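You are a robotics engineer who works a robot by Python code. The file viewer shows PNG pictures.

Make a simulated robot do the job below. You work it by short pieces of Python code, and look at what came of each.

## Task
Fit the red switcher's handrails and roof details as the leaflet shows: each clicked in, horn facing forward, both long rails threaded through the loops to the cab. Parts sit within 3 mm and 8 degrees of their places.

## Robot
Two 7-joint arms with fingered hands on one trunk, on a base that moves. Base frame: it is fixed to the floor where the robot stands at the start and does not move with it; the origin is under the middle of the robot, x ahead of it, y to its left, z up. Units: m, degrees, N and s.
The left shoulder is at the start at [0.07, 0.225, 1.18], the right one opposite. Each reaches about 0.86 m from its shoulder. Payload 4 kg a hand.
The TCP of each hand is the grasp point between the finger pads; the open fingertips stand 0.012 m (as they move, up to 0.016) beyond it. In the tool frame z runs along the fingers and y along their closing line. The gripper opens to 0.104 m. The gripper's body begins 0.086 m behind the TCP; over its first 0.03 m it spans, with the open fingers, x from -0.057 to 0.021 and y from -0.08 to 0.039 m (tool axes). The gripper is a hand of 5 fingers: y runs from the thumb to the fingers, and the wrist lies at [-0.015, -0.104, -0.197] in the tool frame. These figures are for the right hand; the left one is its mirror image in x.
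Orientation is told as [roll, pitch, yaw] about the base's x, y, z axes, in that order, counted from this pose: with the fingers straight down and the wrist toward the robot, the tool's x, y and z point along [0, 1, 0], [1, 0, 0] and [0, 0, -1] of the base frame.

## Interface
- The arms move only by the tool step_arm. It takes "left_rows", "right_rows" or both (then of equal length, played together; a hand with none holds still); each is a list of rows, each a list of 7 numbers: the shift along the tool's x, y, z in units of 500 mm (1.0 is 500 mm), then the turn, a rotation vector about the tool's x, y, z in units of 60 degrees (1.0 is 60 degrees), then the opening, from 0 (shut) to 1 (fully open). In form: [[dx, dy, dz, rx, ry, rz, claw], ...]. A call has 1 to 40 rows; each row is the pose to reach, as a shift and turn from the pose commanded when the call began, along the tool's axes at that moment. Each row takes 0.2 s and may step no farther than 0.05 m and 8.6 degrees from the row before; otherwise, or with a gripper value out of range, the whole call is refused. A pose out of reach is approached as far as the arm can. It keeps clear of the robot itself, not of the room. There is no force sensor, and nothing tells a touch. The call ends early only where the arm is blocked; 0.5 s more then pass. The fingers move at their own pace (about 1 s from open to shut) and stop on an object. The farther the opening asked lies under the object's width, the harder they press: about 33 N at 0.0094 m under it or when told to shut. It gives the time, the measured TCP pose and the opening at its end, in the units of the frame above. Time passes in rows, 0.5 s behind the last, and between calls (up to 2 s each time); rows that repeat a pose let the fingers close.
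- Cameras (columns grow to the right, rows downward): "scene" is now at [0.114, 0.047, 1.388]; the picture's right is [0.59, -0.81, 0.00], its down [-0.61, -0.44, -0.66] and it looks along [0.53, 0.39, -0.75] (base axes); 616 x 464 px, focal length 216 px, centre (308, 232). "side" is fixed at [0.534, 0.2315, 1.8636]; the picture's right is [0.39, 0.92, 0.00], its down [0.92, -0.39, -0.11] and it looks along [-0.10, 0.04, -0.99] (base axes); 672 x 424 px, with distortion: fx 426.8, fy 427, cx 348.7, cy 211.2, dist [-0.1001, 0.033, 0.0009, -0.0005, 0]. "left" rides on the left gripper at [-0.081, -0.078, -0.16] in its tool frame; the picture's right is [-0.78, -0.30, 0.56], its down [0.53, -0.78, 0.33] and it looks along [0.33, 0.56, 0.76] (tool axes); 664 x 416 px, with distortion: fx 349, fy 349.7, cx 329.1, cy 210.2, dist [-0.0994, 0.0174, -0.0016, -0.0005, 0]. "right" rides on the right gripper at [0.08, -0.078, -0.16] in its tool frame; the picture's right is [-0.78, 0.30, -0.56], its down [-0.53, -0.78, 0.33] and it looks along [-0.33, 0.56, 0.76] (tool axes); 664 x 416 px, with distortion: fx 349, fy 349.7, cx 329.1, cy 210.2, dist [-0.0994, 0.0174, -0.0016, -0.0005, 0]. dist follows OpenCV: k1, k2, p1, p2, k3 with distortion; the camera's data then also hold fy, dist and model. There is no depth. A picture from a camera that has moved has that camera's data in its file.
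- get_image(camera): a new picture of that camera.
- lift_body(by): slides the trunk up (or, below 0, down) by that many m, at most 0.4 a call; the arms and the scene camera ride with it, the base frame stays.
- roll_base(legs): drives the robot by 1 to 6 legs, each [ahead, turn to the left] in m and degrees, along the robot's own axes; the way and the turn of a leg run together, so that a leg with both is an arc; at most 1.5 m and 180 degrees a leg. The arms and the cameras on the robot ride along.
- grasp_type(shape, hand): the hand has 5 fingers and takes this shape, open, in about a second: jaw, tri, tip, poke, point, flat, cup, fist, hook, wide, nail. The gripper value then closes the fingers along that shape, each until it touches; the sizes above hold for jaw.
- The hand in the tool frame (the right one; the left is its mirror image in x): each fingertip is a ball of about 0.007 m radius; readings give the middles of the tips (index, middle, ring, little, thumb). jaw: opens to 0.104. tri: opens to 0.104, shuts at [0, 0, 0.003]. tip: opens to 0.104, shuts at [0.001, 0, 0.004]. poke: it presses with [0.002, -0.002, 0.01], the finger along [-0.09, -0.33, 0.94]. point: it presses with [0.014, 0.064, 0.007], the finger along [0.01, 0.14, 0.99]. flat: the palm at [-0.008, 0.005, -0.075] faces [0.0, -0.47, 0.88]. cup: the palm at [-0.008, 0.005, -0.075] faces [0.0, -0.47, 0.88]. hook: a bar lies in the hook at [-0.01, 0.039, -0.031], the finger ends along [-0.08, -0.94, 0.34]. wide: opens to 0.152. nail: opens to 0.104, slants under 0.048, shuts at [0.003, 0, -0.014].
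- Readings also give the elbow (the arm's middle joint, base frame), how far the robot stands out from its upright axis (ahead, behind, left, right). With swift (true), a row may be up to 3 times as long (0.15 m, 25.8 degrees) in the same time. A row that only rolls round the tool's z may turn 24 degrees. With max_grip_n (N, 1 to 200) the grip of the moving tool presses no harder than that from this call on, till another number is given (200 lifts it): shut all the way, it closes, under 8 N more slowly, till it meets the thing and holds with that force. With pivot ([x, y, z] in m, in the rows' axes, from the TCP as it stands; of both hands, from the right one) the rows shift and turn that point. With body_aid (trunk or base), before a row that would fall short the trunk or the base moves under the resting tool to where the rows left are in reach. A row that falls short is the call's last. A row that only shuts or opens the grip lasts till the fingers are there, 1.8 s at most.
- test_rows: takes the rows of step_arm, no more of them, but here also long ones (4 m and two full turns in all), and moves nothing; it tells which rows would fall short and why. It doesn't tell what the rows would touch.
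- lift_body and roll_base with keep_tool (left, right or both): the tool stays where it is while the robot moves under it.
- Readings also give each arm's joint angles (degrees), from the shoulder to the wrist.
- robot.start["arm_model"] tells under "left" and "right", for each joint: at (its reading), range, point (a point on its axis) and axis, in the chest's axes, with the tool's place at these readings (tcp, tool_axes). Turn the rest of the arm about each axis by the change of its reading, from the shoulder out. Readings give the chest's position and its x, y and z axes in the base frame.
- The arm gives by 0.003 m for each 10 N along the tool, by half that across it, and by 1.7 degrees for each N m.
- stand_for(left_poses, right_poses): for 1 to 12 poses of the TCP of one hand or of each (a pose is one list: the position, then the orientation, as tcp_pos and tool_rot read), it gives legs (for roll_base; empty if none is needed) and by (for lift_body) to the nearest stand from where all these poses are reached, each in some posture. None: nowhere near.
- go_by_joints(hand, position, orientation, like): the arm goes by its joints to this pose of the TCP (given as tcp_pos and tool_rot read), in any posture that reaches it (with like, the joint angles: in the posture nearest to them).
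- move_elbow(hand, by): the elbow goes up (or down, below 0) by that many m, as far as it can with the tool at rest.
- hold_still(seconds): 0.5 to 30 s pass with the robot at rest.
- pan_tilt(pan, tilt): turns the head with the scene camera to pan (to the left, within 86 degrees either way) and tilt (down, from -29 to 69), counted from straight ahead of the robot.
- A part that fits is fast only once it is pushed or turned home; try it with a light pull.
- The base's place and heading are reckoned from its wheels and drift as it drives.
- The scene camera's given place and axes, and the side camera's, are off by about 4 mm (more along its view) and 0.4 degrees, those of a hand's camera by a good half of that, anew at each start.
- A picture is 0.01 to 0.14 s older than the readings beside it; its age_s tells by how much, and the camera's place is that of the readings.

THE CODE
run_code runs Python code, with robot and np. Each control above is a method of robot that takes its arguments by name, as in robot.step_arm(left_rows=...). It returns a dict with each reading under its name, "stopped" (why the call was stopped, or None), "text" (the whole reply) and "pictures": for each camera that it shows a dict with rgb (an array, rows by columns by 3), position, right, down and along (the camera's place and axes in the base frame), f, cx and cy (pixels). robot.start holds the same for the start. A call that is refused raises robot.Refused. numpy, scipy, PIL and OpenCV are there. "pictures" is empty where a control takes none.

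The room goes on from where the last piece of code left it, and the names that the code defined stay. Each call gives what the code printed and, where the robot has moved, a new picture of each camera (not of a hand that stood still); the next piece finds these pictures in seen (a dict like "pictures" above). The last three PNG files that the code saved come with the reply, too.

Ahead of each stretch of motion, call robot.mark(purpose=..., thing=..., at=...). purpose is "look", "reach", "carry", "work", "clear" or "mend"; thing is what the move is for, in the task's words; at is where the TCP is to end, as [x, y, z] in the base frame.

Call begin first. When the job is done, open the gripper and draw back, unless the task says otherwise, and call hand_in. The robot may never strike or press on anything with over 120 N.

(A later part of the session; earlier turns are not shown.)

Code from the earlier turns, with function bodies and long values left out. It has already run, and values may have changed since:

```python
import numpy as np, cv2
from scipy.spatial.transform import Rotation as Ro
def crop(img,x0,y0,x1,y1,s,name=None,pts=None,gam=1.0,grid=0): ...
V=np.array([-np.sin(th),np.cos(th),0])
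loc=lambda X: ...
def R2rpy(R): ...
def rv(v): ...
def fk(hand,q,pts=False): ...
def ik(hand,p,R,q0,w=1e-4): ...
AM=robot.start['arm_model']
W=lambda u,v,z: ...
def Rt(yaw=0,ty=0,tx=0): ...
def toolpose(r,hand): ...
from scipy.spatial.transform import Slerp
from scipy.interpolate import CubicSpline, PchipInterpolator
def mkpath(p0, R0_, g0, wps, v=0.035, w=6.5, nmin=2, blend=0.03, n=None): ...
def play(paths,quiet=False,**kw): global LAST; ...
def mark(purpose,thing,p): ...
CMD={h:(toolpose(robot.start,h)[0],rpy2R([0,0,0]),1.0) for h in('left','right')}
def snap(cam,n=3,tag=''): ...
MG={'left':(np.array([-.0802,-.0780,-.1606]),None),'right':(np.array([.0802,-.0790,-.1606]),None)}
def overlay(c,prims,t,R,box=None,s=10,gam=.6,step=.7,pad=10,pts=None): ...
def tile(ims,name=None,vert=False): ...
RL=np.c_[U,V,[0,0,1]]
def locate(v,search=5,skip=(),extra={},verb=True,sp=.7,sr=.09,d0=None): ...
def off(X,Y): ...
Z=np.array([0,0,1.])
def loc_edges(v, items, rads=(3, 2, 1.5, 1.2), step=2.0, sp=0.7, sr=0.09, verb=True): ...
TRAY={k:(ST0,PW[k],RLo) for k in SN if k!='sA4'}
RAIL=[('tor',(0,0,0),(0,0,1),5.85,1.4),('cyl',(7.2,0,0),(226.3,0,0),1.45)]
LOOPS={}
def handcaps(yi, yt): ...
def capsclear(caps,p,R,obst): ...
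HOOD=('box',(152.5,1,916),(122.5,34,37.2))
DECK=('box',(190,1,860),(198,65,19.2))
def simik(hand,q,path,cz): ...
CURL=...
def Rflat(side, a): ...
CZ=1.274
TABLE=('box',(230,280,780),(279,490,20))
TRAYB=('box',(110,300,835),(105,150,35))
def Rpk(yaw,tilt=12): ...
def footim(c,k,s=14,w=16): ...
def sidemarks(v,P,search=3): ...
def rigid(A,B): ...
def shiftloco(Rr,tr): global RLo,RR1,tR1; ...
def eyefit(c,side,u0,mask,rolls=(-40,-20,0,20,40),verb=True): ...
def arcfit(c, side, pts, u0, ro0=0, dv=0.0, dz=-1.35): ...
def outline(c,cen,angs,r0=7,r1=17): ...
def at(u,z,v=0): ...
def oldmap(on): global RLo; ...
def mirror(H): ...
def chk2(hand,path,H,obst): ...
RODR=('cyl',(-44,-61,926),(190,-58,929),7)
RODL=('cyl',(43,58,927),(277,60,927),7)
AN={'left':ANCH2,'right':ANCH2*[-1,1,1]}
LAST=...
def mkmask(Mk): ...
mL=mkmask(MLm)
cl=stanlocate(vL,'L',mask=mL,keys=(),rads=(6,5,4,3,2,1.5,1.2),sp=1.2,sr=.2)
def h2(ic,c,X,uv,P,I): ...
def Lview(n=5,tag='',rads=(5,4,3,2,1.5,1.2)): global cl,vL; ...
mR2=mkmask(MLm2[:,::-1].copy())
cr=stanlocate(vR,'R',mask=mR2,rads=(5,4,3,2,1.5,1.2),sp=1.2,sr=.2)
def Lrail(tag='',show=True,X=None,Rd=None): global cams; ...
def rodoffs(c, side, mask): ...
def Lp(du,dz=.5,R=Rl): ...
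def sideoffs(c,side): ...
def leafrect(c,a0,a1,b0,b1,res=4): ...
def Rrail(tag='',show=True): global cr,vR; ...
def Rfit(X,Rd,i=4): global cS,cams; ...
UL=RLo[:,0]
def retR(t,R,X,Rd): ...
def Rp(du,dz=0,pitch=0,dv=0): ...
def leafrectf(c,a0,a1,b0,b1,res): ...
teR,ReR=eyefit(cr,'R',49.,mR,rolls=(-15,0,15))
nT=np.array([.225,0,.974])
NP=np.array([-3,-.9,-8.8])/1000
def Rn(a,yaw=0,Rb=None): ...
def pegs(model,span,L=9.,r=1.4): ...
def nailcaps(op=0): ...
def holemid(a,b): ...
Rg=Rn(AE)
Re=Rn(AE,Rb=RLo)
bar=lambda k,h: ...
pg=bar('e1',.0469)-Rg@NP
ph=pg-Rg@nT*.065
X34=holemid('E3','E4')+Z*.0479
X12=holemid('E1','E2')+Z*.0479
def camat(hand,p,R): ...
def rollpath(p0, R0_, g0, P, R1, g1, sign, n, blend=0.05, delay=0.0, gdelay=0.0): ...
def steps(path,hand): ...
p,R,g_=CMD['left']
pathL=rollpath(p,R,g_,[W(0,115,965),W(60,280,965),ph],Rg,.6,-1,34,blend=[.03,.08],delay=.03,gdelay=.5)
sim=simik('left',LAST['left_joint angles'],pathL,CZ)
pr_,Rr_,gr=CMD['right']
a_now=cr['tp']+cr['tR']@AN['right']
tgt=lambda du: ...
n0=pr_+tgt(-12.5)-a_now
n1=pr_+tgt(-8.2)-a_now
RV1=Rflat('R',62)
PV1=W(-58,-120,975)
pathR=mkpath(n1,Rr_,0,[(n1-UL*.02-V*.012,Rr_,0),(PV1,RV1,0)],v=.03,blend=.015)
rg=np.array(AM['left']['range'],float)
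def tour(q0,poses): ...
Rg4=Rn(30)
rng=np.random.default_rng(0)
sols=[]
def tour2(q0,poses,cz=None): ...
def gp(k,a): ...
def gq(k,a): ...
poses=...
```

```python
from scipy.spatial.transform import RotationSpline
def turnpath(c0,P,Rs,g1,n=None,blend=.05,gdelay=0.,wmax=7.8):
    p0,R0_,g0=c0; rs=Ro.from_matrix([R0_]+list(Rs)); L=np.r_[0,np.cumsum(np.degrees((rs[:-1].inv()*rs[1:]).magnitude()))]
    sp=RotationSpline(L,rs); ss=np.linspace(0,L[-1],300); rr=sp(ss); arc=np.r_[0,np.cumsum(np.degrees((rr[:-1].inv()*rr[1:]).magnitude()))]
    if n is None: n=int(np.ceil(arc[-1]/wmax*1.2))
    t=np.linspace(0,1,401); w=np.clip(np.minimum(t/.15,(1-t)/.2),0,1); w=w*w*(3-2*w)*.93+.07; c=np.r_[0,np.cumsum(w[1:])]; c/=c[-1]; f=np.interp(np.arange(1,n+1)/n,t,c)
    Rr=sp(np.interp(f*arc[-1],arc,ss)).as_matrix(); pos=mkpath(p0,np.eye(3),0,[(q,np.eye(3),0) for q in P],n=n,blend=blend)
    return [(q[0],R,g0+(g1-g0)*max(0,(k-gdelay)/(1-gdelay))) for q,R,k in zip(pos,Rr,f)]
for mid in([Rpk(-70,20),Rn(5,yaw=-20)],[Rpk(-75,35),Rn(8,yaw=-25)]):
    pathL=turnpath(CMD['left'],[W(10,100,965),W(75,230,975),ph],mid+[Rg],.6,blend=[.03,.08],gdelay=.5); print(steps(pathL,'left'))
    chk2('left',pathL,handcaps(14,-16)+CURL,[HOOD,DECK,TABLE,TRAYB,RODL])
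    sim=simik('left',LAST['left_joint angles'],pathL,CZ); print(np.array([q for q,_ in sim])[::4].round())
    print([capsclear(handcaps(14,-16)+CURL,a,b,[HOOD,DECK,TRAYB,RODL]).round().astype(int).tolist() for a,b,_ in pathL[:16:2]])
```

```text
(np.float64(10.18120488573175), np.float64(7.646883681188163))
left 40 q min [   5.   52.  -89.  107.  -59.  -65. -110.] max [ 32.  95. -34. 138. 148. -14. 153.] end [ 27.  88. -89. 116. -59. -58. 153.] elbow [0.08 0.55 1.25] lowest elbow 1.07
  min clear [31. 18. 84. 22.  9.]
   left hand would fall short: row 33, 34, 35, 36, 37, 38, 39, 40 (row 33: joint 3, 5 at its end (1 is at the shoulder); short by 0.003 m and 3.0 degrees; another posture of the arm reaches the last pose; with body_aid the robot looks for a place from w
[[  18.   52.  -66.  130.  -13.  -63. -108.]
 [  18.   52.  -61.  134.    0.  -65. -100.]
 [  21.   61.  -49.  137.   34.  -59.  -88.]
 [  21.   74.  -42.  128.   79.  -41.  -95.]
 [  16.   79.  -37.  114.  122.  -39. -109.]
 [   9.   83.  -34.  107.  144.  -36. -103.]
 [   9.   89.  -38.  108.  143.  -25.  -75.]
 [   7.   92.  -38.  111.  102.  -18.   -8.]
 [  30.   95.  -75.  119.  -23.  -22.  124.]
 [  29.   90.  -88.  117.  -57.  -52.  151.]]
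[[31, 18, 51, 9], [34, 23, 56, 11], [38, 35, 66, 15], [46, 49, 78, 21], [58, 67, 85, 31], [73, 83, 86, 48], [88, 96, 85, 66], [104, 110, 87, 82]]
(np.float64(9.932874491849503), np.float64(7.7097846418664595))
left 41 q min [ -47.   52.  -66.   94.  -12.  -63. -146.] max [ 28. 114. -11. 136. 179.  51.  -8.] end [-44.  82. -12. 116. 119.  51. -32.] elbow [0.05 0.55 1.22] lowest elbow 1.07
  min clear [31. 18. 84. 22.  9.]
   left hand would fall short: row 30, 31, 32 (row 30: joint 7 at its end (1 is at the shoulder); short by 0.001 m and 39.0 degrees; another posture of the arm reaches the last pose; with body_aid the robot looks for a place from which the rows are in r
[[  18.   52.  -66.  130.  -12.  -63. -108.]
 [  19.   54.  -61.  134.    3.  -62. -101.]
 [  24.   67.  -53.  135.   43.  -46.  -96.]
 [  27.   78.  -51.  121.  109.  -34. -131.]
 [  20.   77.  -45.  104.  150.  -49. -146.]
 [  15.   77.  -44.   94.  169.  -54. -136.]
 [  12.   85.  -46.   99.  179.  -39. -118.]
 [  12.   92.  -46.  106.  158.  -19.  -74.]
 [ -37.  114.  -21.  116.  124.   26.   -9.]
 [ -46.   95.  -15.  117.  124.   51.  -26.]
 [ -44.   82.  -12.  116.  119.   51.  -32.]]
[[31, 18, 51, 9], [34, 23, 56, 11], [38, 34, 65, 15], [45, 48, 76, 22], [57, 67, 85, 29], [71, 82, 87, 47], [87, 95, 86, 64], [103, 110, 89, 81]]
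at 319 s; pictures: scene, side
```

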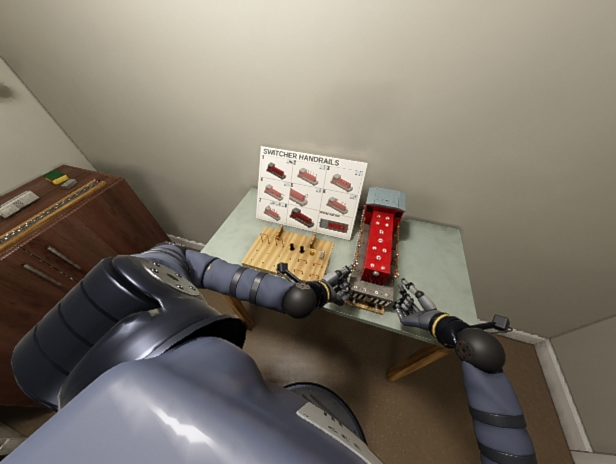

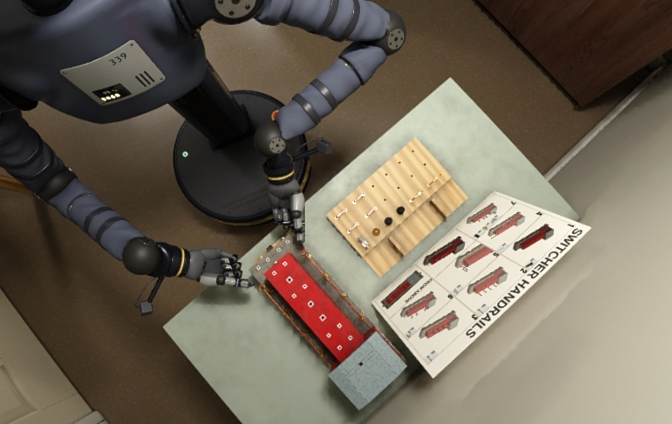

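```python
def keypath(c0,keys,n=None,wmax=7.9,vmax=.035):
    ks=[c0]+list(keys); rs=Ro.from_matrix([k[1] for k in ks]); P=np.array([k[0] for k in ks]); G=[k[2] for k in ks]
    L=np.r_[0,np.cumsum(np.hypot(np.degrees((rs[:-1].inv()*rs[1:]).magnitude())/wmax,np.linalg.norm(np.diff(P,axis=0),axis=1)/vmax))]
    sp=RotationSpline(L,rs); ps=CubicSpline(L,P,bc_type='natural'); ss=np.linspace(0,L[-1],400); rr=sp(ss); pp=ps(ss)
    arc=np.r_[0,np.cumsum(np.maximum(np.degrees((rr[:-1].inv()*rr[1:]).magnitude())/wmax,np.linalg.norm(np.diff(pp,axis=0),axis=1)/vmax))]
    if n is None: n=int(np.ceil(arc[-1]*1.2))
    t=np.linspace(0,1,401); w=np.clip(np.minimum(t/.15,(1-t)/.2),0,1); w=w*w*(3-2*w)*.93+.07; c=np.r_[0,np.cumsum(w[1:])]; c/=c[-1]; s=np.interp(np.interp(np.arange(1,n+1)/n,t,c)*arc[-1],arc,ss)
    return [(p,R,float(np.interp(x,L,G))) for p,R,x in zip(ps(s),sp(s).as_matrix(),s)]
def lean(R,a): return rv(-a*V)@R
for keys in([(W(25,100,965),lean(Rpk(-80,25),30),.13),(W(55,135,985),lean(Rt(-45),12),.13),(W(75,215,965),Rn(25,yaw=-5),.3),(ph,Rg,.6)],
            [(W(25,100,965),lean(Rpk(-80,20),25),.13),(W(55,125,985),lean(Rt(-40),15),.13),(W(75,200,965),Rn(30,yaw=0),.3),(ph,Rg,.6)]):
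    pathL=keypath(CMD['left'],keys); print(steps(pathL,'left'))
    chk2('left',pathL,handcaps(14,-16)+CURL,[HOOD,DECK,TABLE,TRAYB,RODL])
    sim=simik('left',LAST['left_joint angles'],pathL,CZ); print(np.array([q for q,_ in sim])[::4].round())
    print([capsclear(handcaps(14,-16)+CURL,a,b,[HOOD,DECK,TRAYB,RODL]).round().astype(int).tolist() for a,b,_ in pathL[:24:2]])
```

```text
(np.float64(33.71640864076524), np.float64(7.803803328832118))
left 41 q min [   9.   52.  -97.  116.  -13.  -63. -148.] max [ 69.  88. -44. 135. 209.  58. -27.] end [ 35.  88. -97. 116. 121.  58. -27.] elbow [0.09 0.55 1.25] lowest elbow 1.07
  min clear [30. 17. 83. 22.  9.]
   left hand would fall short: row 30, 31, 32, 33, 34, 35, 36, 37, 38, 39, 40 (row 30: joint 3, 7 at its end (1 is at the shoulder); short by 0.004 m and 87.0 degrees; another posture of the arm reaches the last pose; with body_aid the robot looks for a
[[  18.   52.  -66.  130.  -13.  -63. -108.]
 [  17.   54.  -62.  132.   -1.  -58. -100.]
 [  18.   62.  -55.  132.   26.  -39.  -89.]
 [  27.   70.  -64.  125.   69.  -14.  -99.]
 [  12.   70.  -47.  120.  144.  -13. -148.]
 [  29.   76.  -65.  126.  160.    6. -130.]
 [  67.   73.  -93.  133.  203.   38. -139.]
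 [  65.   74.  -89.  134.  203.   54. -113.]
 [  47.   83.  -89.  133.  162.   54.  -64.]
 [  37.   88.  -95.  121.  128.   56.  -34.]
 [  35.   88.  -97.  116.  121.   58.  -27.]]
[[30, 17, 51, 9], [32, 19, 55, 10], [31, 25, 65, 12], [32, 29, 75, 16], [32, 35, 84, 18], [34, 43, 88, 20], [35, 50, 85, 23], [36, 58, 81, 26], [37, 66, 79, 27], [40, 73, 81, 26], [47, 84, 86, 36], [56, 92, 91, 46]]
(np.float64(33.911819622693365), np.float64(7.84945906326533))
left 41 q min [ -40.   36.  -66.  116.  -20.  -72. -108.] max [ 22.  74.  18. 136. 105.  -9.  71.] end [-40.  36.  18. 116. -20. -11.  71.] elbow [-0.08  0.42  1.06] lowest elbow 1.02
  min clear [30. 17. 83. 22.  9.]
   left hand would fall short: row 29, 30, 31, 32, 33, 34, 35, 36, 37, 38, 39, 40 (row 29: joint 3, 7 at its end (1 is at the shoulder); short by 0.003 m and 85.0 degrees; another posture of the arm reaches the last pose; with body_aid the robot looks f
[[  18.   52.  -66.  130.  -13.  -63. -108.]
 [  17.   53.  -62.  132.   -1.  -61. -100.]
 [  19.   59.  -53.  133.   27.  -48.  -88.]
 [  21.   67.  -52.  127.   62.  -28.  -88.]
 [  18.   71.  -50.  122.  102.  -16.  -98.]
 [  12.   70.  -41.  128.   48.  -18.  -16.]
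 [  11.   55.  -28.  134.   31.  -59.   15.]
 [   5.   46.  -21.  136.   12.  -71.   39.]
 [ -24.   38.   -2.  133.  -14.  -46.   64.]
 [ -38.   37.   14.  121.  -19.  -19.   71.]
 [ -40.   36.   18.  116.  -20.  -11.   71.]]
[[30, 17, 51, 9], [32, 19, 55, 10], [32, 25, 65, 13], [34, 29, 75, 16], [35, 35, 84, 19], [37, 43, 88, 22], [38, 49, 84, 25], [39, 56, 81, 29], [40, 65, 80, 27], [41, 74, 82, 25], [46, 83, 87, 35], [54, 91, 93, 44]]
at 319 s; pictures: scene, side
```

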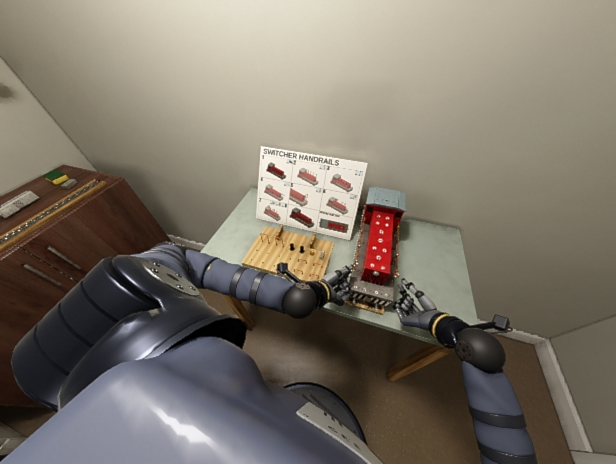

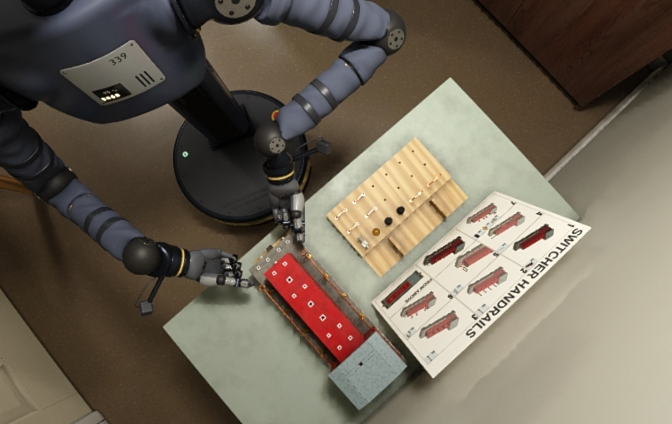

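```python
def jointpath(hand,q1,p1,R1,g1,bump=np.zeros(7),pb=np.zeros(3),n=None,wmax=8.2,gdelay=.5,pw=1.):
    q0=np.array(LAST[hand+'_joint angles'],float); p0,R0_,g0=CMD[hand]; s=np.linspace(0,1,300)
    F=[fk(hand,q0+(q1-q0)*x+bump*4*x*(1-x)) for x in s]; P=np.array([f[0] for f in F])+[0,0,CZ]; Rr=Ro.from_matrix([f[1] for f in F])
    e0=(Ro.from_matrix(R0_)*Rr[0].inv()).as_rotvec(); e1=(Ro.from_matrix(R1)*Rr[-1].inv()).as_rotvec()
    Rr=Ro.from_rotvec(np.outer(1-s,e0)+np.outer(s,e1))*Rr; P=P+np.outer(1-s,p0-P[0])+np.outer(s,p1-P[-1])+np.outer(4*s**pw*(1-s**pw),pb)
    arc=np.r_[0,np.cumsum(np.maximum(np.degrees((Rr[:-1].inv()*Rr[1:]).magnitude())/wmax,np.linalg.norm(np.diff(P,axis=0),axis=1)/.04))]
    if n is None: n=int(np.ceil(arc[-1]*1.12))
    t=np.linspace(0,1,401); w=np.clip(np.minimum(t/.08,(1-t)/.12),0,1); w=w*w*(3-2*w)*.9+.1; c=np.r_[0,np.cumsum(w[1:])]; c/=c[-1]; x=np.interp(np.interp(np.arange(1,n+1)/n,t,c)*arc[-1],arc,s)
    return [(np.array([np.interp(k,s,P[:,j]) for j in range(3)]),Slerp(s,Rr)(k).as_matrix(),g0+(g1-g0)*max(0,(k-gdelay)/(1-gdelay))) for k in x]
q1=ik('left',ph-[0,0,CZ],Rg,[20,88,-82,116,-59,-58,152],w=1e-8)[0]; print(q1.round())
for bump,pb in((np.zeros(7),Z*.03),(np.array([0,0,0,0,50,0,0.]),Z*.03),(np.array([0,0,0,0,80,5,0.]),Z*.03)):
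    pathL=jointpath('left',q1,ph,Rg,.6,bump,pb); print(steps(pathL,'left'))
    chk2('left',pathL,handcaps(14,-16)+CURL,[HOOD,DECK,TABLE,TRAYB,RODL])
    sim=simik('left',LAST['left_joint angles'],pathL,CZ); print(np.array([np.r_[q,loc(a[0])*1000] for (q,_),a in zip(sim,pathL)])[::4].round().astype(int))
```

```text
[ 20.  88. -82. 116. -59. -58. 152.]
(np.float64(17.474109478628222), np.float64(7.997593742568131))
left 28 q min [ -38.   33.  -66.  116.  -29.  -63. -107.] max [ 17.  57.  20. 130.  -4. -10.  53.] end [-38.  33.  20. 116.  -4. -10.  53.] elbow [-0.09  0.41  1.05] lowest elbow 1.05
  min clear [35. 19. 83. 17.  9.]
   left hand would fall short: row 24, 25, 26, 27, 28 (row 24: joint 1, 7 at its end (1 is at the shoulder); short by 0.001 m and 57.0 degrees; another posture of the arm reaches the last pose; with body_aid the robot looks for a place from which the ro
[[  17   52  -66  130  -13  -63 -107   25   78  928]
 [   7   54  -55  130  -17  -61  -79   48  139  929]
 [  -4   56  -41  130  -21  -57  -48   62  199  924]
 [ -17   56  -26  129  -26  -51  -16   69  249  916]
 [ -29   50   -8  126  -29  -40   12   76  286  908]
 [ -36   39    7  122  -24  -26   32   82  314  905]
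 [ -38   33   17  118  -10  -14   47   87  338  909]]
(np.float64(21.603352827671472), np.float64(8.043816689446947))
left 34 q min [ -38.   31.  -66.  116.  -12.  -70. -108.] max [ 17.  57.  20. 130.  20. -10.  49.] end [-38.  32.  20. 116.  -0. -10.  49.] elbow [-0.09  0.41  1.05] lowest elbow 1.04
  min clear [ 33.  17.  -8. -42.  10.]
   left hand would fall short: row 27, 28, 29, 30, 31, 32, 33, 34 (row 27: joint 1, 7 at its end (1 is at the shoulder); short by 0.003 m and 51.0 degrees; another posture of the arm reaches the last pose; with body_aid the robot looks for a place from 
[[  17   52  -66  130  -12  -63 -108   22   77  925]
 [  12   54  -59  130    1  -64  -90    4  120  880]
 [   4   55  -51  130   12  -66  -68  -24  174  843]
 [  -4   57  -41  130   19  -69  -44  -52  226  822]
 [ -14   57  -30  129   19  -70  -18  -66  273  811]
 [ -25   55  -16  127   13  -69    7  -54  315  808]
 [ -34   46    0  124    2  -60   28   -8  352  818]
 [ -37   34   14  120   -6  -37   42   59  369  860]
 [ -38   32   20  116   -1  -11   49   88  349  910]]
(np.float64(28.827832720535266), np.float64(7.867198887986256))
left 41 q min [ -41.   36.  -66.  116.  -21.  -72. -108.] max [ 18.  61.  18. 130.  46. -11.  72.] end [-40.  36.  18. 116. -21. -11.  72.] elbow [-0.08  0.42  1.06] lowest elbow 1.06
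  min clear [ 32.  14. -15. -42.  10.]
   left hand would fall short: row 28, 29, 30, 31, 32, 33, 34, 35, 36, 37, 38, 39, 40 (row 28: joint 7 at its end (1 is at the shoulder); short by 0.005 m and 81.0 degrees; another posture of the arm reaches the last pose; with body_aid the robot looks 
[[  18   52  -66  130  -12  -63 -108   21   76  925]
 [  14   53  -62  130    5  -62  -95   -9  103  875]
 [   9   55  -56  130   22  -64  -78  -57  140  834]
 [   2   56  -49  130   35  -67  -58 -107  178  813]
 [  -4   58  -41  130   44  -70  -35 -148  212  807]
 [ -11   59  -34  129   46  -71   -9 -169  243  806]
 [ -20   61  -25  127   42  -72   18 -158  279  800]
 [ -30   61  -13  125   27  -69   43 -103  327  791]
 [ -39   53    2  121    4  -57   61   -7  373  811]
 [ -40   40   14  117  -16  -28   70   75  369  877]
 [ -40   36   18  116  -21  -11   72   88  347  912]]
at 319 s; pictures: scene, side
```

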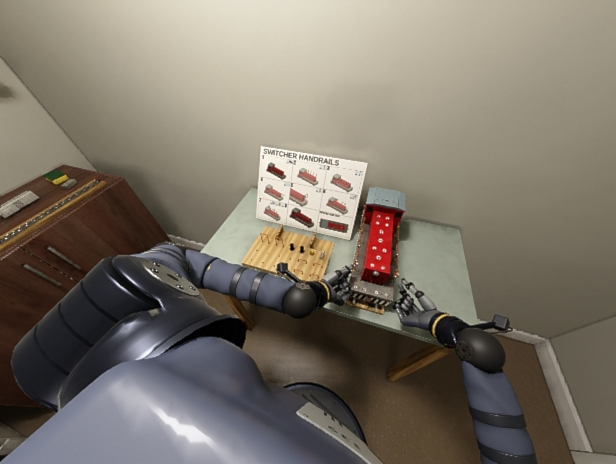

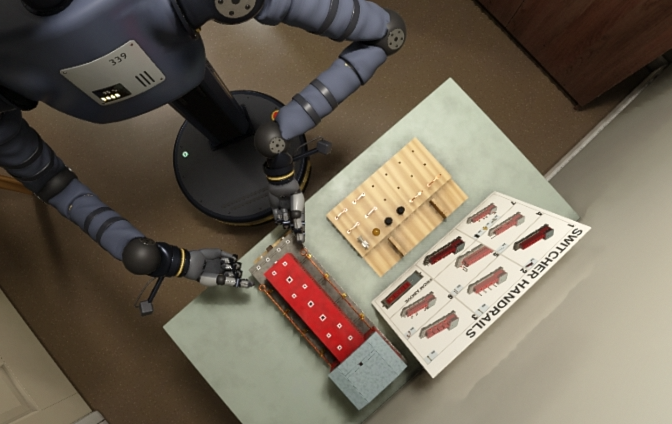

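```python
mark('work','right long rail: nudge it to the cab',n1)
path=mkpath(pr_,Rr_,gr,[(pr_+(n0-pr_)*.3,Rr_,0.),(n0,Rr_,0.)],n=6); path=[(a,b,0.) for a,b,_ in path]
path=[(pr_,Rr_,0.)]+path+[(n0+(n1-n0)*.5,Rr_,0.),(n1,Rr_,0.)]
r=play({'right':path},max_grip_n=7)
c=Rrail('nudgeR'); rodoffs(cr,'R',mR2)
teR2,ReR2=eyefit(cr,'R',49.5,lambda uv:uv[:,0]>303,rolls=(-15,0,15))
tile([overlay(cr,RAIL,teR2,ReR2,box=(265,240,345,310),s=8,step=1.5),crop(cr['f32'],65,225,145,295,8,gam=.6)],'a.png')
```

```text
right t 321.7 uvz [ 34.1 -61.9 927.2] err [-1.2 -0.8 -0.1] [-0.05 -0.21 -0.19] w 0.0 q [10, 14, -32, 109, -146, 61, -17]
stanchion edges 614 [] d [ 0.47  1.24  0.    0.17 -0.04 -0.25] true-cmd [ 0.49  0.2  -0.11]
tips [[1.7, 2.7, 4.1], [0.0, -7.4, 3.7]] apart 10.2
anchor - loop1 [-22.27  -0.36  -0.04]
rod height over the loops' line: [(41, 0.18, 16), (101, -0.47, 16), (161, -1.08, 16), (221, -1.68, 5)]
eye - loop1 [-9.6  1.2 -0.3] roll -6.5 q 64
at 322 s; pictures: scene, right, side, a.png
```

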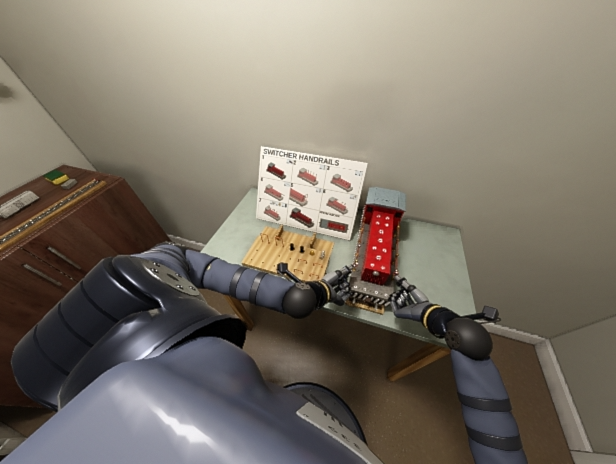

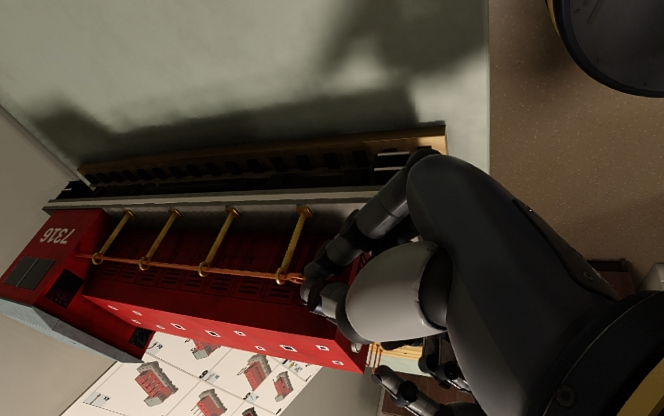

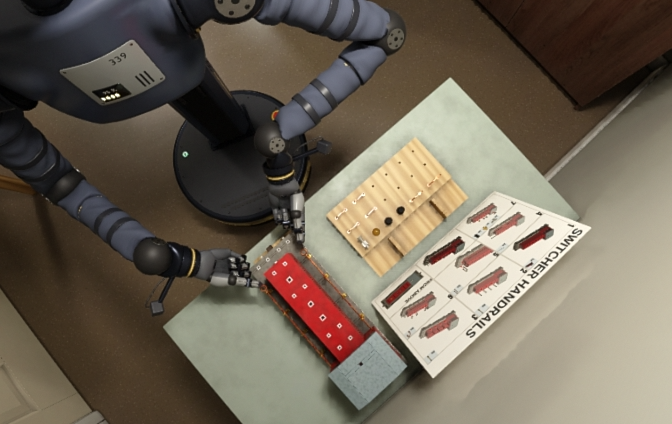

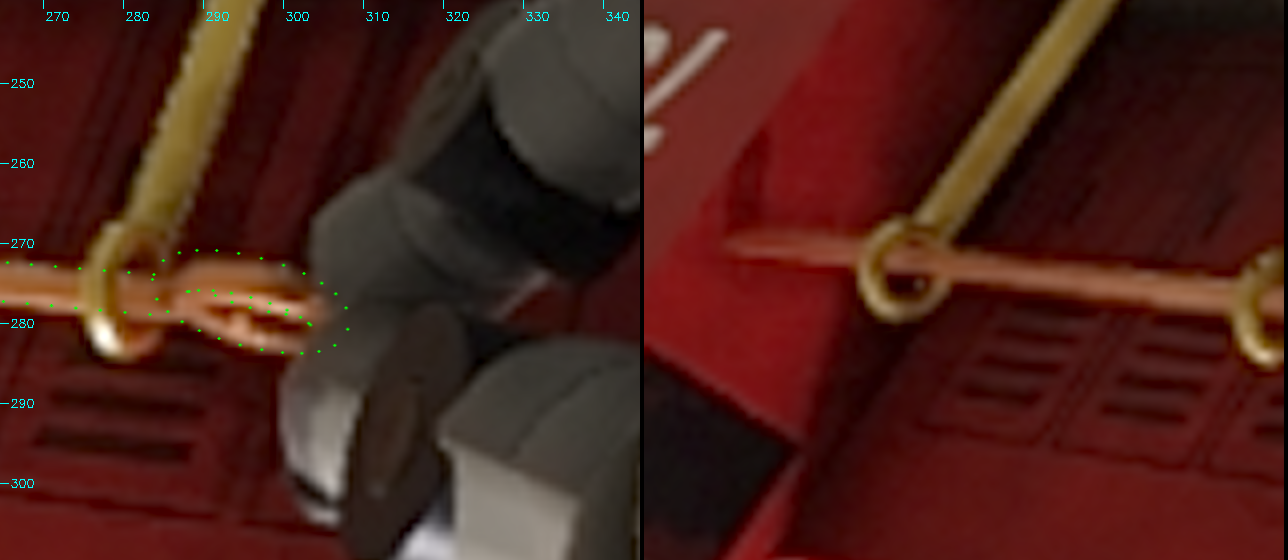

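```python
mark('clear','both long rails',PV1)
p,R,g_=CMD['left']; b=n1-UL*.012-V*.012
r=play({'right':mkpath(n1,Rr_,0,[(b,Rr_,0)],n=3)})
c=Rrail('nudgedR'); rodoffs(cr,'R',mR2)
teR2,ReR2=eyefit(cr,'R',50.5,lambda uv:uv[:,0]>301,rolls=(-15,0,15))
Lview(tag='restL'); teL,ReL=eyefit(cl,'L',50.,lambda uv:mL(uv),rolls=(-10,0,15))
tile([overlay(cr,RAIL,teR2,ReR2,box=(250,245,320,310),s=8,step=1.5),crop(cr['f32'],60,235,130,300,8,gam=.6),overlay(cl,RAIL,teL,ReL,box=(340,245,410,310),s=8,step=1.5)],'a.png')
```

```text
right t 323.0 uvz [ 22.3 -74.2 927.9] err [-1.  -1.   0.6] [-0.06 -0.21 -0.09] w 0.0 q [8, 16, -31, 111, -145, 61, -18]
stanchion edges 612 [] d [ 0.25  1.68 -0.58  0.19 -0.11 -0.24] true-cmd [ 1.01  0.18 -0.45]
tips [[1.7, 2.7, 4.1], [-0.5, -6.4, 3.2]] apart 9.4
anchor - loop1 [-33.84 -12.38  -0.38]
rod height over the loops' line: [(41, -1.04, 16), (101, -1.12, 16), (161, -1.15, 16), (221, -1.31, 5)]
eye - loop1 [-11.4   0.2  -1. ] roll -11.5 q 84
stanchion edges 636 [] d [ 1.35 -2.27 -0.3   0.09 -0.12  0.01] true-cmd [ 0.78 -2.42  0.28]
eye - loop1 [-11.1   0.   -1.3] roll 1.8 q 88
at 323 s; pictures: scene, right, side, a.png
```

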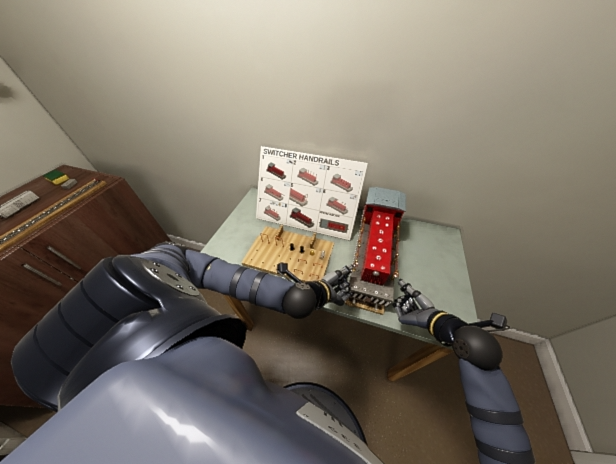

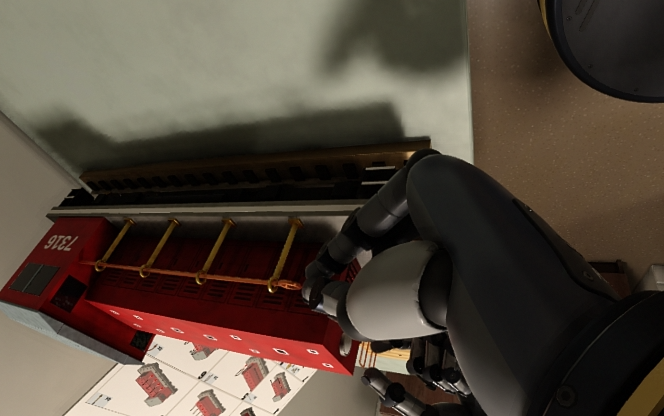

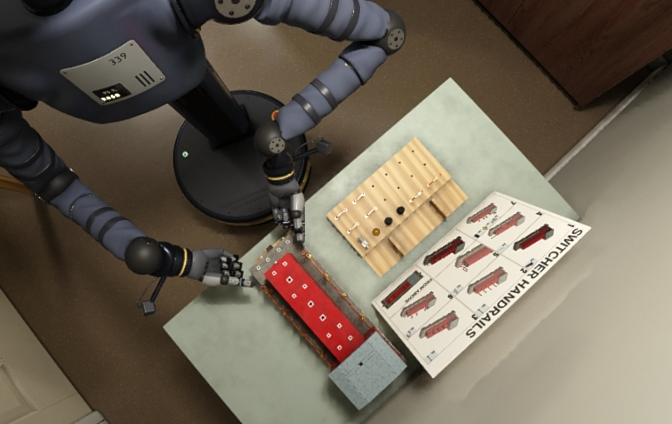

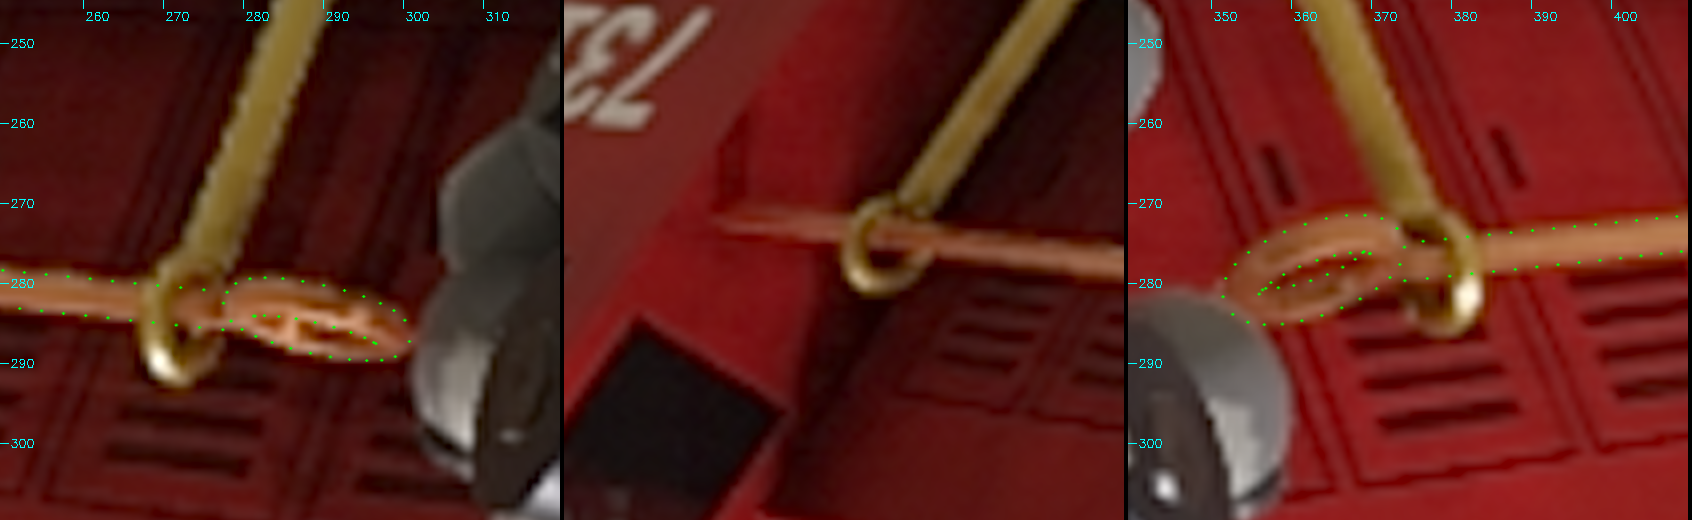

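```python
p,R,_=CMD['right']; Rq=rv(3.5*UL)@R; a_now=cr['tp']+cr['tR']@AN['right']; a_cmd=p+R@AN['right']
pq=a_cmd+(LOOPS['R1']-UL*.0107-Z*.0006-a_now)-Rq@AN['right']
mark('mend','right long rail: set its eye flat',pq)
path=[(p,R,.13)]+mkpath(p,R,.13,[(pq,Rq,.13)],n=5)
r=play({'right':path},quiet=True); c=Rrail('reR')
tile([overlay(cr,RAIL,teR2,ReR2,box=(265,240,345,310),s=8,step=2.5)],'a.png')
```

```text
stanchion edges 609 [] d [ 1.12  0.46 -0.05  0.2  -0.13 -0.31] true-cmd [1.47 0.4  0.21]
tips [[1.7, 14.5, 3.7], [0.0, -15.2, 2.8]] apart 29.8
anchor - loop1 [-10.24   0.21   0.06]
at 325 s; pictures: scene, right, side, a.png
```

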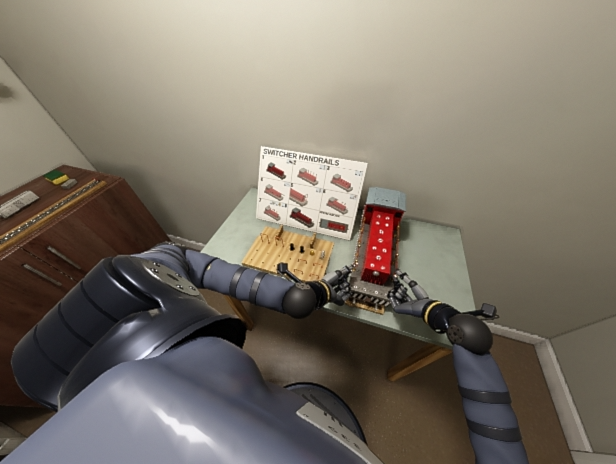

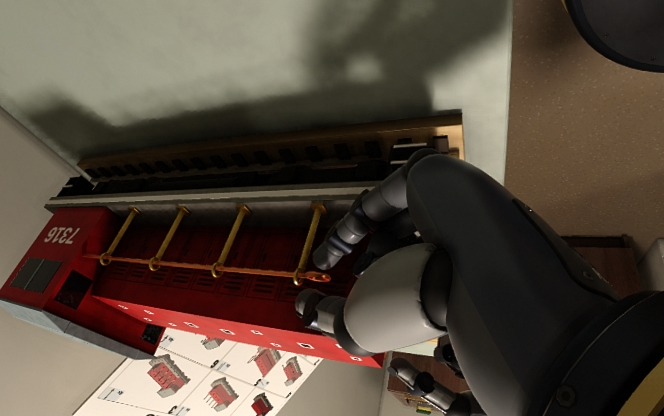

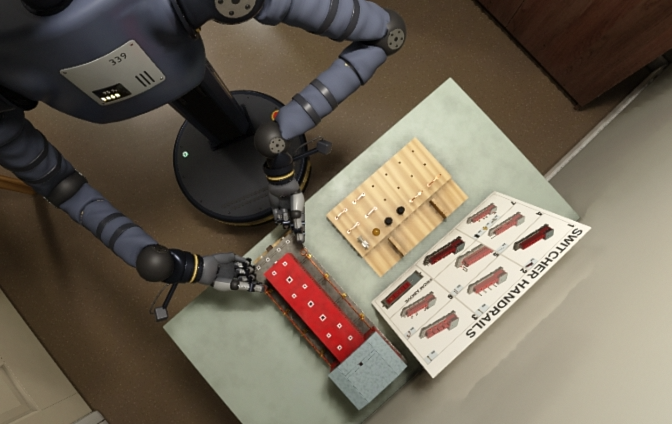

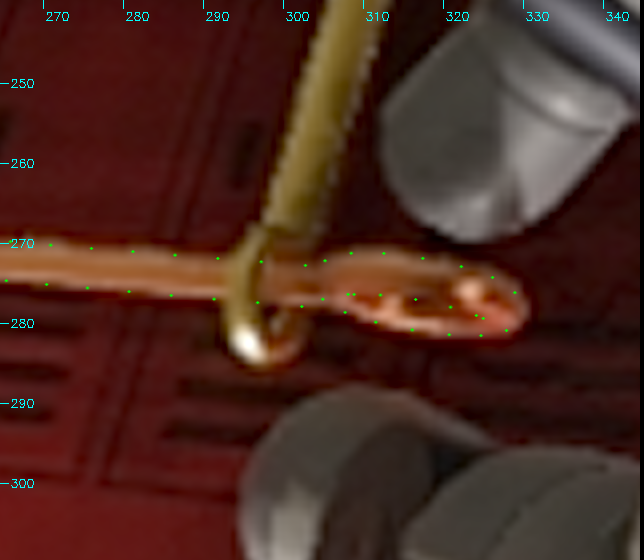

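```python
p,R,_=CMD['right']; p1=p-UL*.0007-Z*.0004
r=play({'right':[(p1,R,.13),(p1,R,0.),(p1,R,0.),(p1,R,.12),(p1,R,.12)]},max_grip_n=6,quiet=True); c=Rrail('reR2'); rodoffs(cr,'R',mR2)
teR2,ReR2=eyefit(cr,'R',49.5,lambda uv:uv[:,0]>334,rolls=(-15,0,15))
tile([overlay(cr,RAIL,teR2,ReR2,box=(265,240,345,310),s=8,step=1.5),crop(cr['f32'],65,225,145,295,8,gam=.6)],'a.png')
```

```text
stanchion edges 609 [] d [ 0.1   0.73 -0.33  0.1  -0.08 -0.29] true-cmd [ 1.36 -0.   -0.45]
tips [[0.6, 12.9, 4.1], [-0.3, -14.3, 2.1]] apart 27.3
anchor - loop1 [-11.05  -0.18  -1.  ]
rod height over the loops' line: [(41, -1.15, 16), (101, -1.23, 16), (161, -1.5, 16), (221, -1.3, 8)]
eye - loop1 [-12.5  -0.1  -1.3] roll 3.2 q 80
at 327 s; pictures: scene, side, a.png
```

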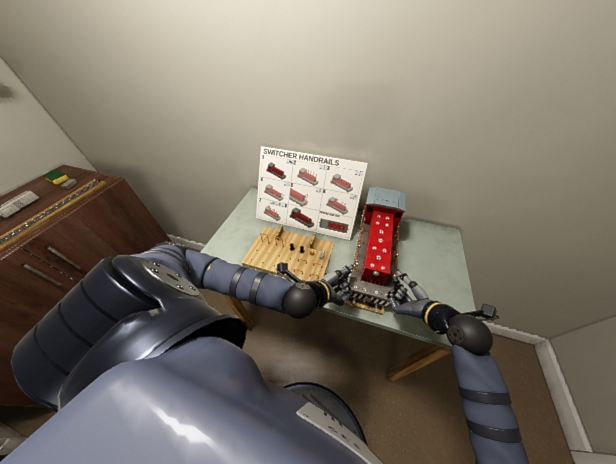

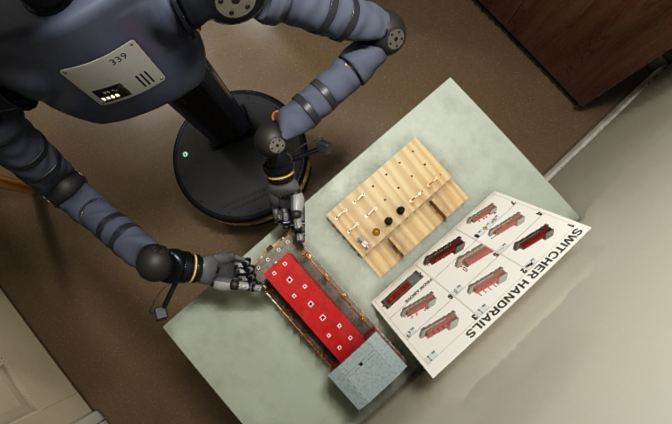

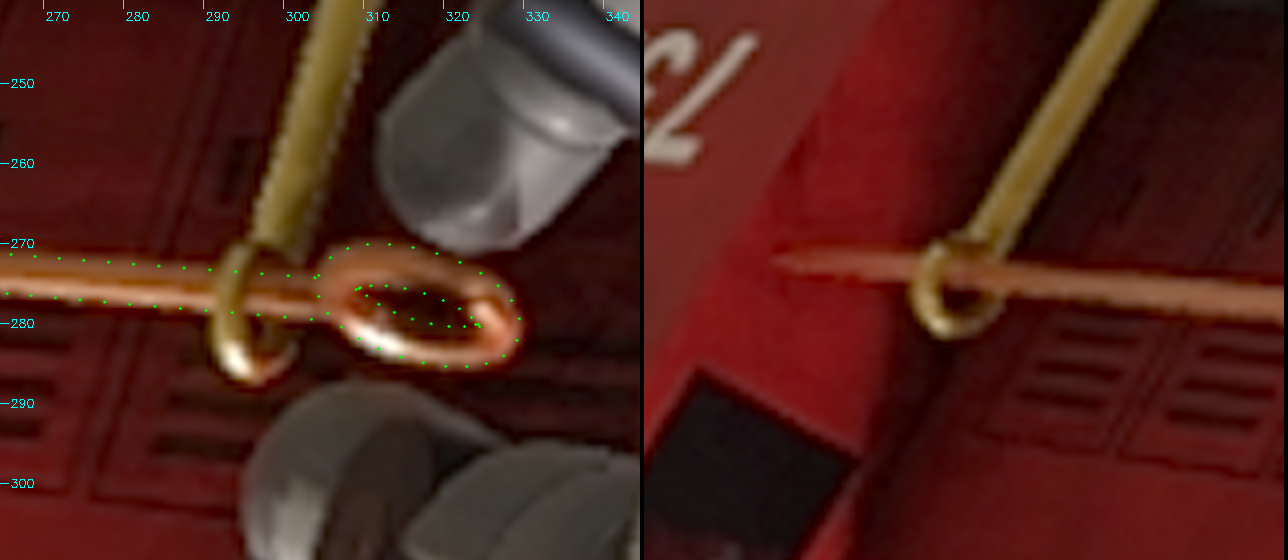

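```python
p,R,g_=CMD['right']; pathR=mkpath(p,R,g_,[(p-R[:,2]*.045,R,g_),(PV1,RV1,g_)],v=.03,blend=.018)
pl,Rl_,gl=CMD['left']; PL0=W(5,135,975); pathL=mkpath(pl,Rl_,gl,[(pl-Rl_[:,2]*.015+V*.01,Rl_,gl),(PL0,Rl_,gl)],n=len(pathR),blend=.015)
mark('clear','both long rails',PV1)
r=play({'right':pathR,'left':pathL})
ph=pg-Rg@nT*.05+Z*.045
q1=ik('left',ph-[0,0,CZ],Rg,[20,88,-82,116,-59,-58,152],w=1e-8)[0]; print(q1.round(),loc(ph)*1000)
pj=jointpath('left',q1,ph,Rg,gl)
print([(loc(a)*1000).round().astype(int).tolist() for a,_,_ in pj[::3]]); print(np.min([capsclear(handcaps(14,-16)+CURL,a,b,[HOOD,DECK,TABLE,TRAYB,RODL]) for a,b,_ in pj],0))
```

```text
right t 329.3 uvz [ -58.3 -120.7  975.9] err [-0.3 -0.7  0.9] [-0.14  0.14  0.25] w 0.0112 q [11, 36, -25, 115, -103, 68, -47]
left t 329.3 uvz [  4.3 135.1 973.1] err [-0.7  0.1 -1.9] [ 0.23 -0.03  0.15] w 0.0141 q [14, 67, -64, 142, -12, -61, -104]
[ 22.  92. -79. 120. -56. -55. 151.] [ 97.26423758 347.35555319 945.50647994]
[[7, 138, 974], [27, 175, 965], [42, 213, 955], [53, 246, 943], [61, 274, 933], [69, 296, 925], [77, 313, 922], [86, 327, 926], [94, 340, 937], [97, 347, 946]]
[ 97.35270507  94.63276441 106.9722582   36.9722582   69.37051447]
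at 329 s; pictures: scene, right, left, side
```

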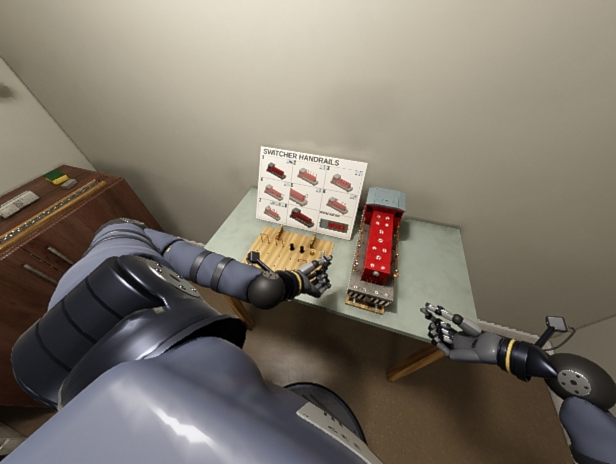

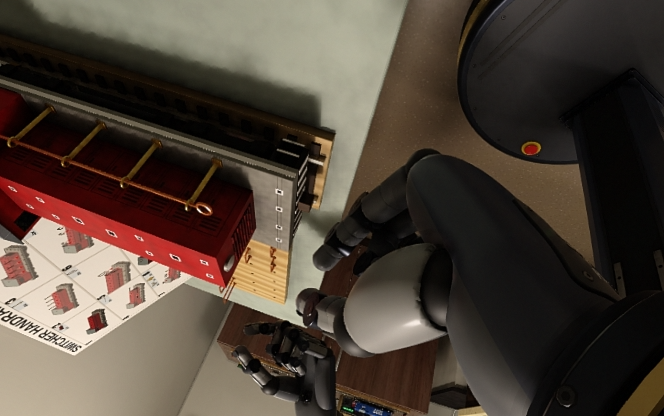

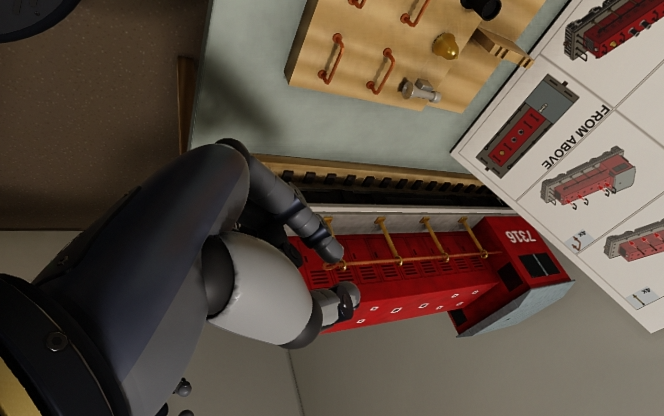

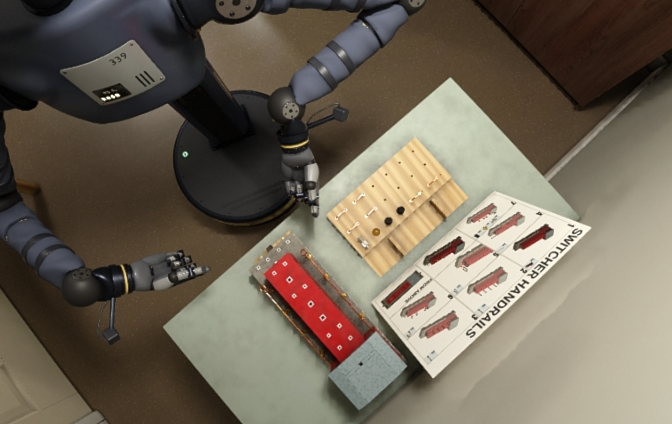

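```python
vT1=snap('left',8,'tray1')
camp=np.array([loc(a+b@MG['left'][0])*1000 for a,b,_ in pj]); print(camp[::3].round().astype(int).tolist())
if camp[:,2].min()>900:
    mark('reach','first end rail',pg)
    r=robot.go_by_joints(hand='left',position=[float(x) for x in ph],orientation=[float(x) for x in R2rpy(Rg)],like=[float(x) for x in q1]); LAST=r
    CMD['left']=(ph,Rg,gl); p_,R_=toolpose(r,'left'); print(r['stopped'],r['time_s'],off(p_,ph),np.degrees(Ro.from_matrix(R_@Rg.T).as_rotvec()).round(2),r['left_joint angles'],r['chest position'])
    print(r['text'][:300])
```

```text
[[-90, 290, 1052], [-104, 311, 1018], [-120, 319, 983], [-131, 313, 955], [-133, 300, 938], [-126, 284, 935], [-113, 273, 949], [-96, 274, 977], [-79, 291, 1015], [-72, 305, 1035]]
None 334.7 [ 0.85 -0.15 -0.31] [-0.14 -0.05  0.03] [12.6, 92.2, -70.1, 119.6, -55.8, -55.2, 151.0] [-0.0005, 0.0, 1.2751]
time_s: 334.7
left_tcp_pos: [0.4366, 0.438, 0.9452]
left_tool_rot: [-13.2, -38.0, 18.9]
left_gripper_width: 0.0141
left_shape: tip
left_fingertips: [[-0.0013, 0.0131, 0.0038], [0.009, -0.0034, -0.047], [0.0251, -0.0071, -0.056], [0.0358, -0.0084, -0.062], [-0.0001, -0.0136, 0.0021]]
left_joint angle
at 335 s; pictures: scene, right, left, side
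```

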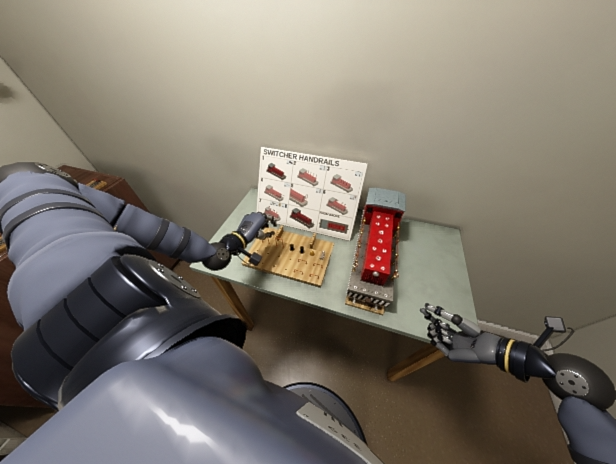

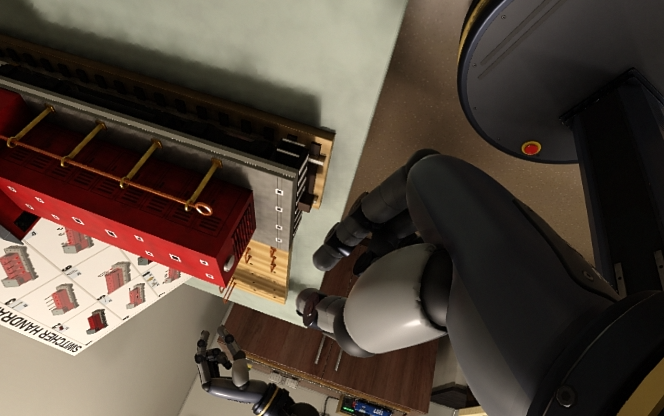

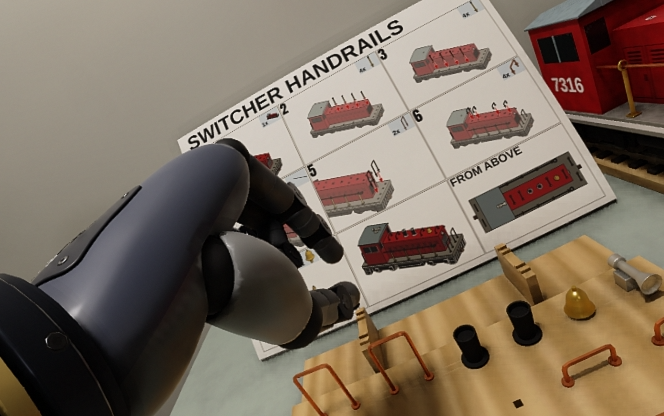

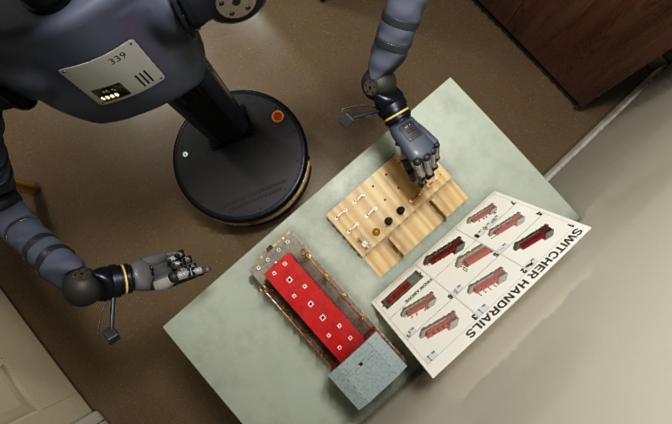

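```python
LAST=robot.grasp_type(shape='nail',hand='left'); CMD['left']=(ph,Rg,1.)
vT2=snap('left',8,'tray2'); cT2=loc_edges(vT2,list(TRAY.values()),rads=(5,4,3,2,1.5,1.2),sp=1.2,sr=.2)
w6=snap('right',10,'viewE'); cw=locate(w6,search=4,sp=1.2,sr=.2)
cT1=loc_edges(vT1,[TRAY[k] for k in('g1','g2')],rads=(5,4,3,2,1.5,1.2),sp=1.2,sr=.2) 
tile([overlay(cT2,TRAY[k][0],TRAY[k][1],TRAY[k][2],s=6,step=2) for k in('e1','g4')],'a.png')
print(np.array(LAST['left_fingertips'])*1000)
```

```text
edges 214 rms 0.60 d [-0.11 -0.27 -0.97  0.02  0.01  0.03] true-cmd [ 0.42 -0.41 -1.1 ]
right marks ['G1a', 'G1b', 'G2b', 'E2', 'E3', 'E4', 'B', 'S1', 'S2'] rms 0.09 d [ 0.18  0.18 -1.11  0.11 -0.03 -0.  ] true-cmd [ 0.32 -0.82 -0.5 ] [-0.02  0.1   0.17]
edges 115 rms 0.58 d [ 0.59 -0.99  1.23  0.   -0.15 -0.  ] true-cmd [-0.9  -0.73 -0.08]
[[ -0.7  57.9   2.1]
 [  9.   -3.4 -47. ]
 [ 25.1  -7.1 -56. ]
 [ 35.8  -8.4 -62. ]
 [  0.6 -57.7   2.6]]
at 336 s; pictures: scene, left, side, a.png
```

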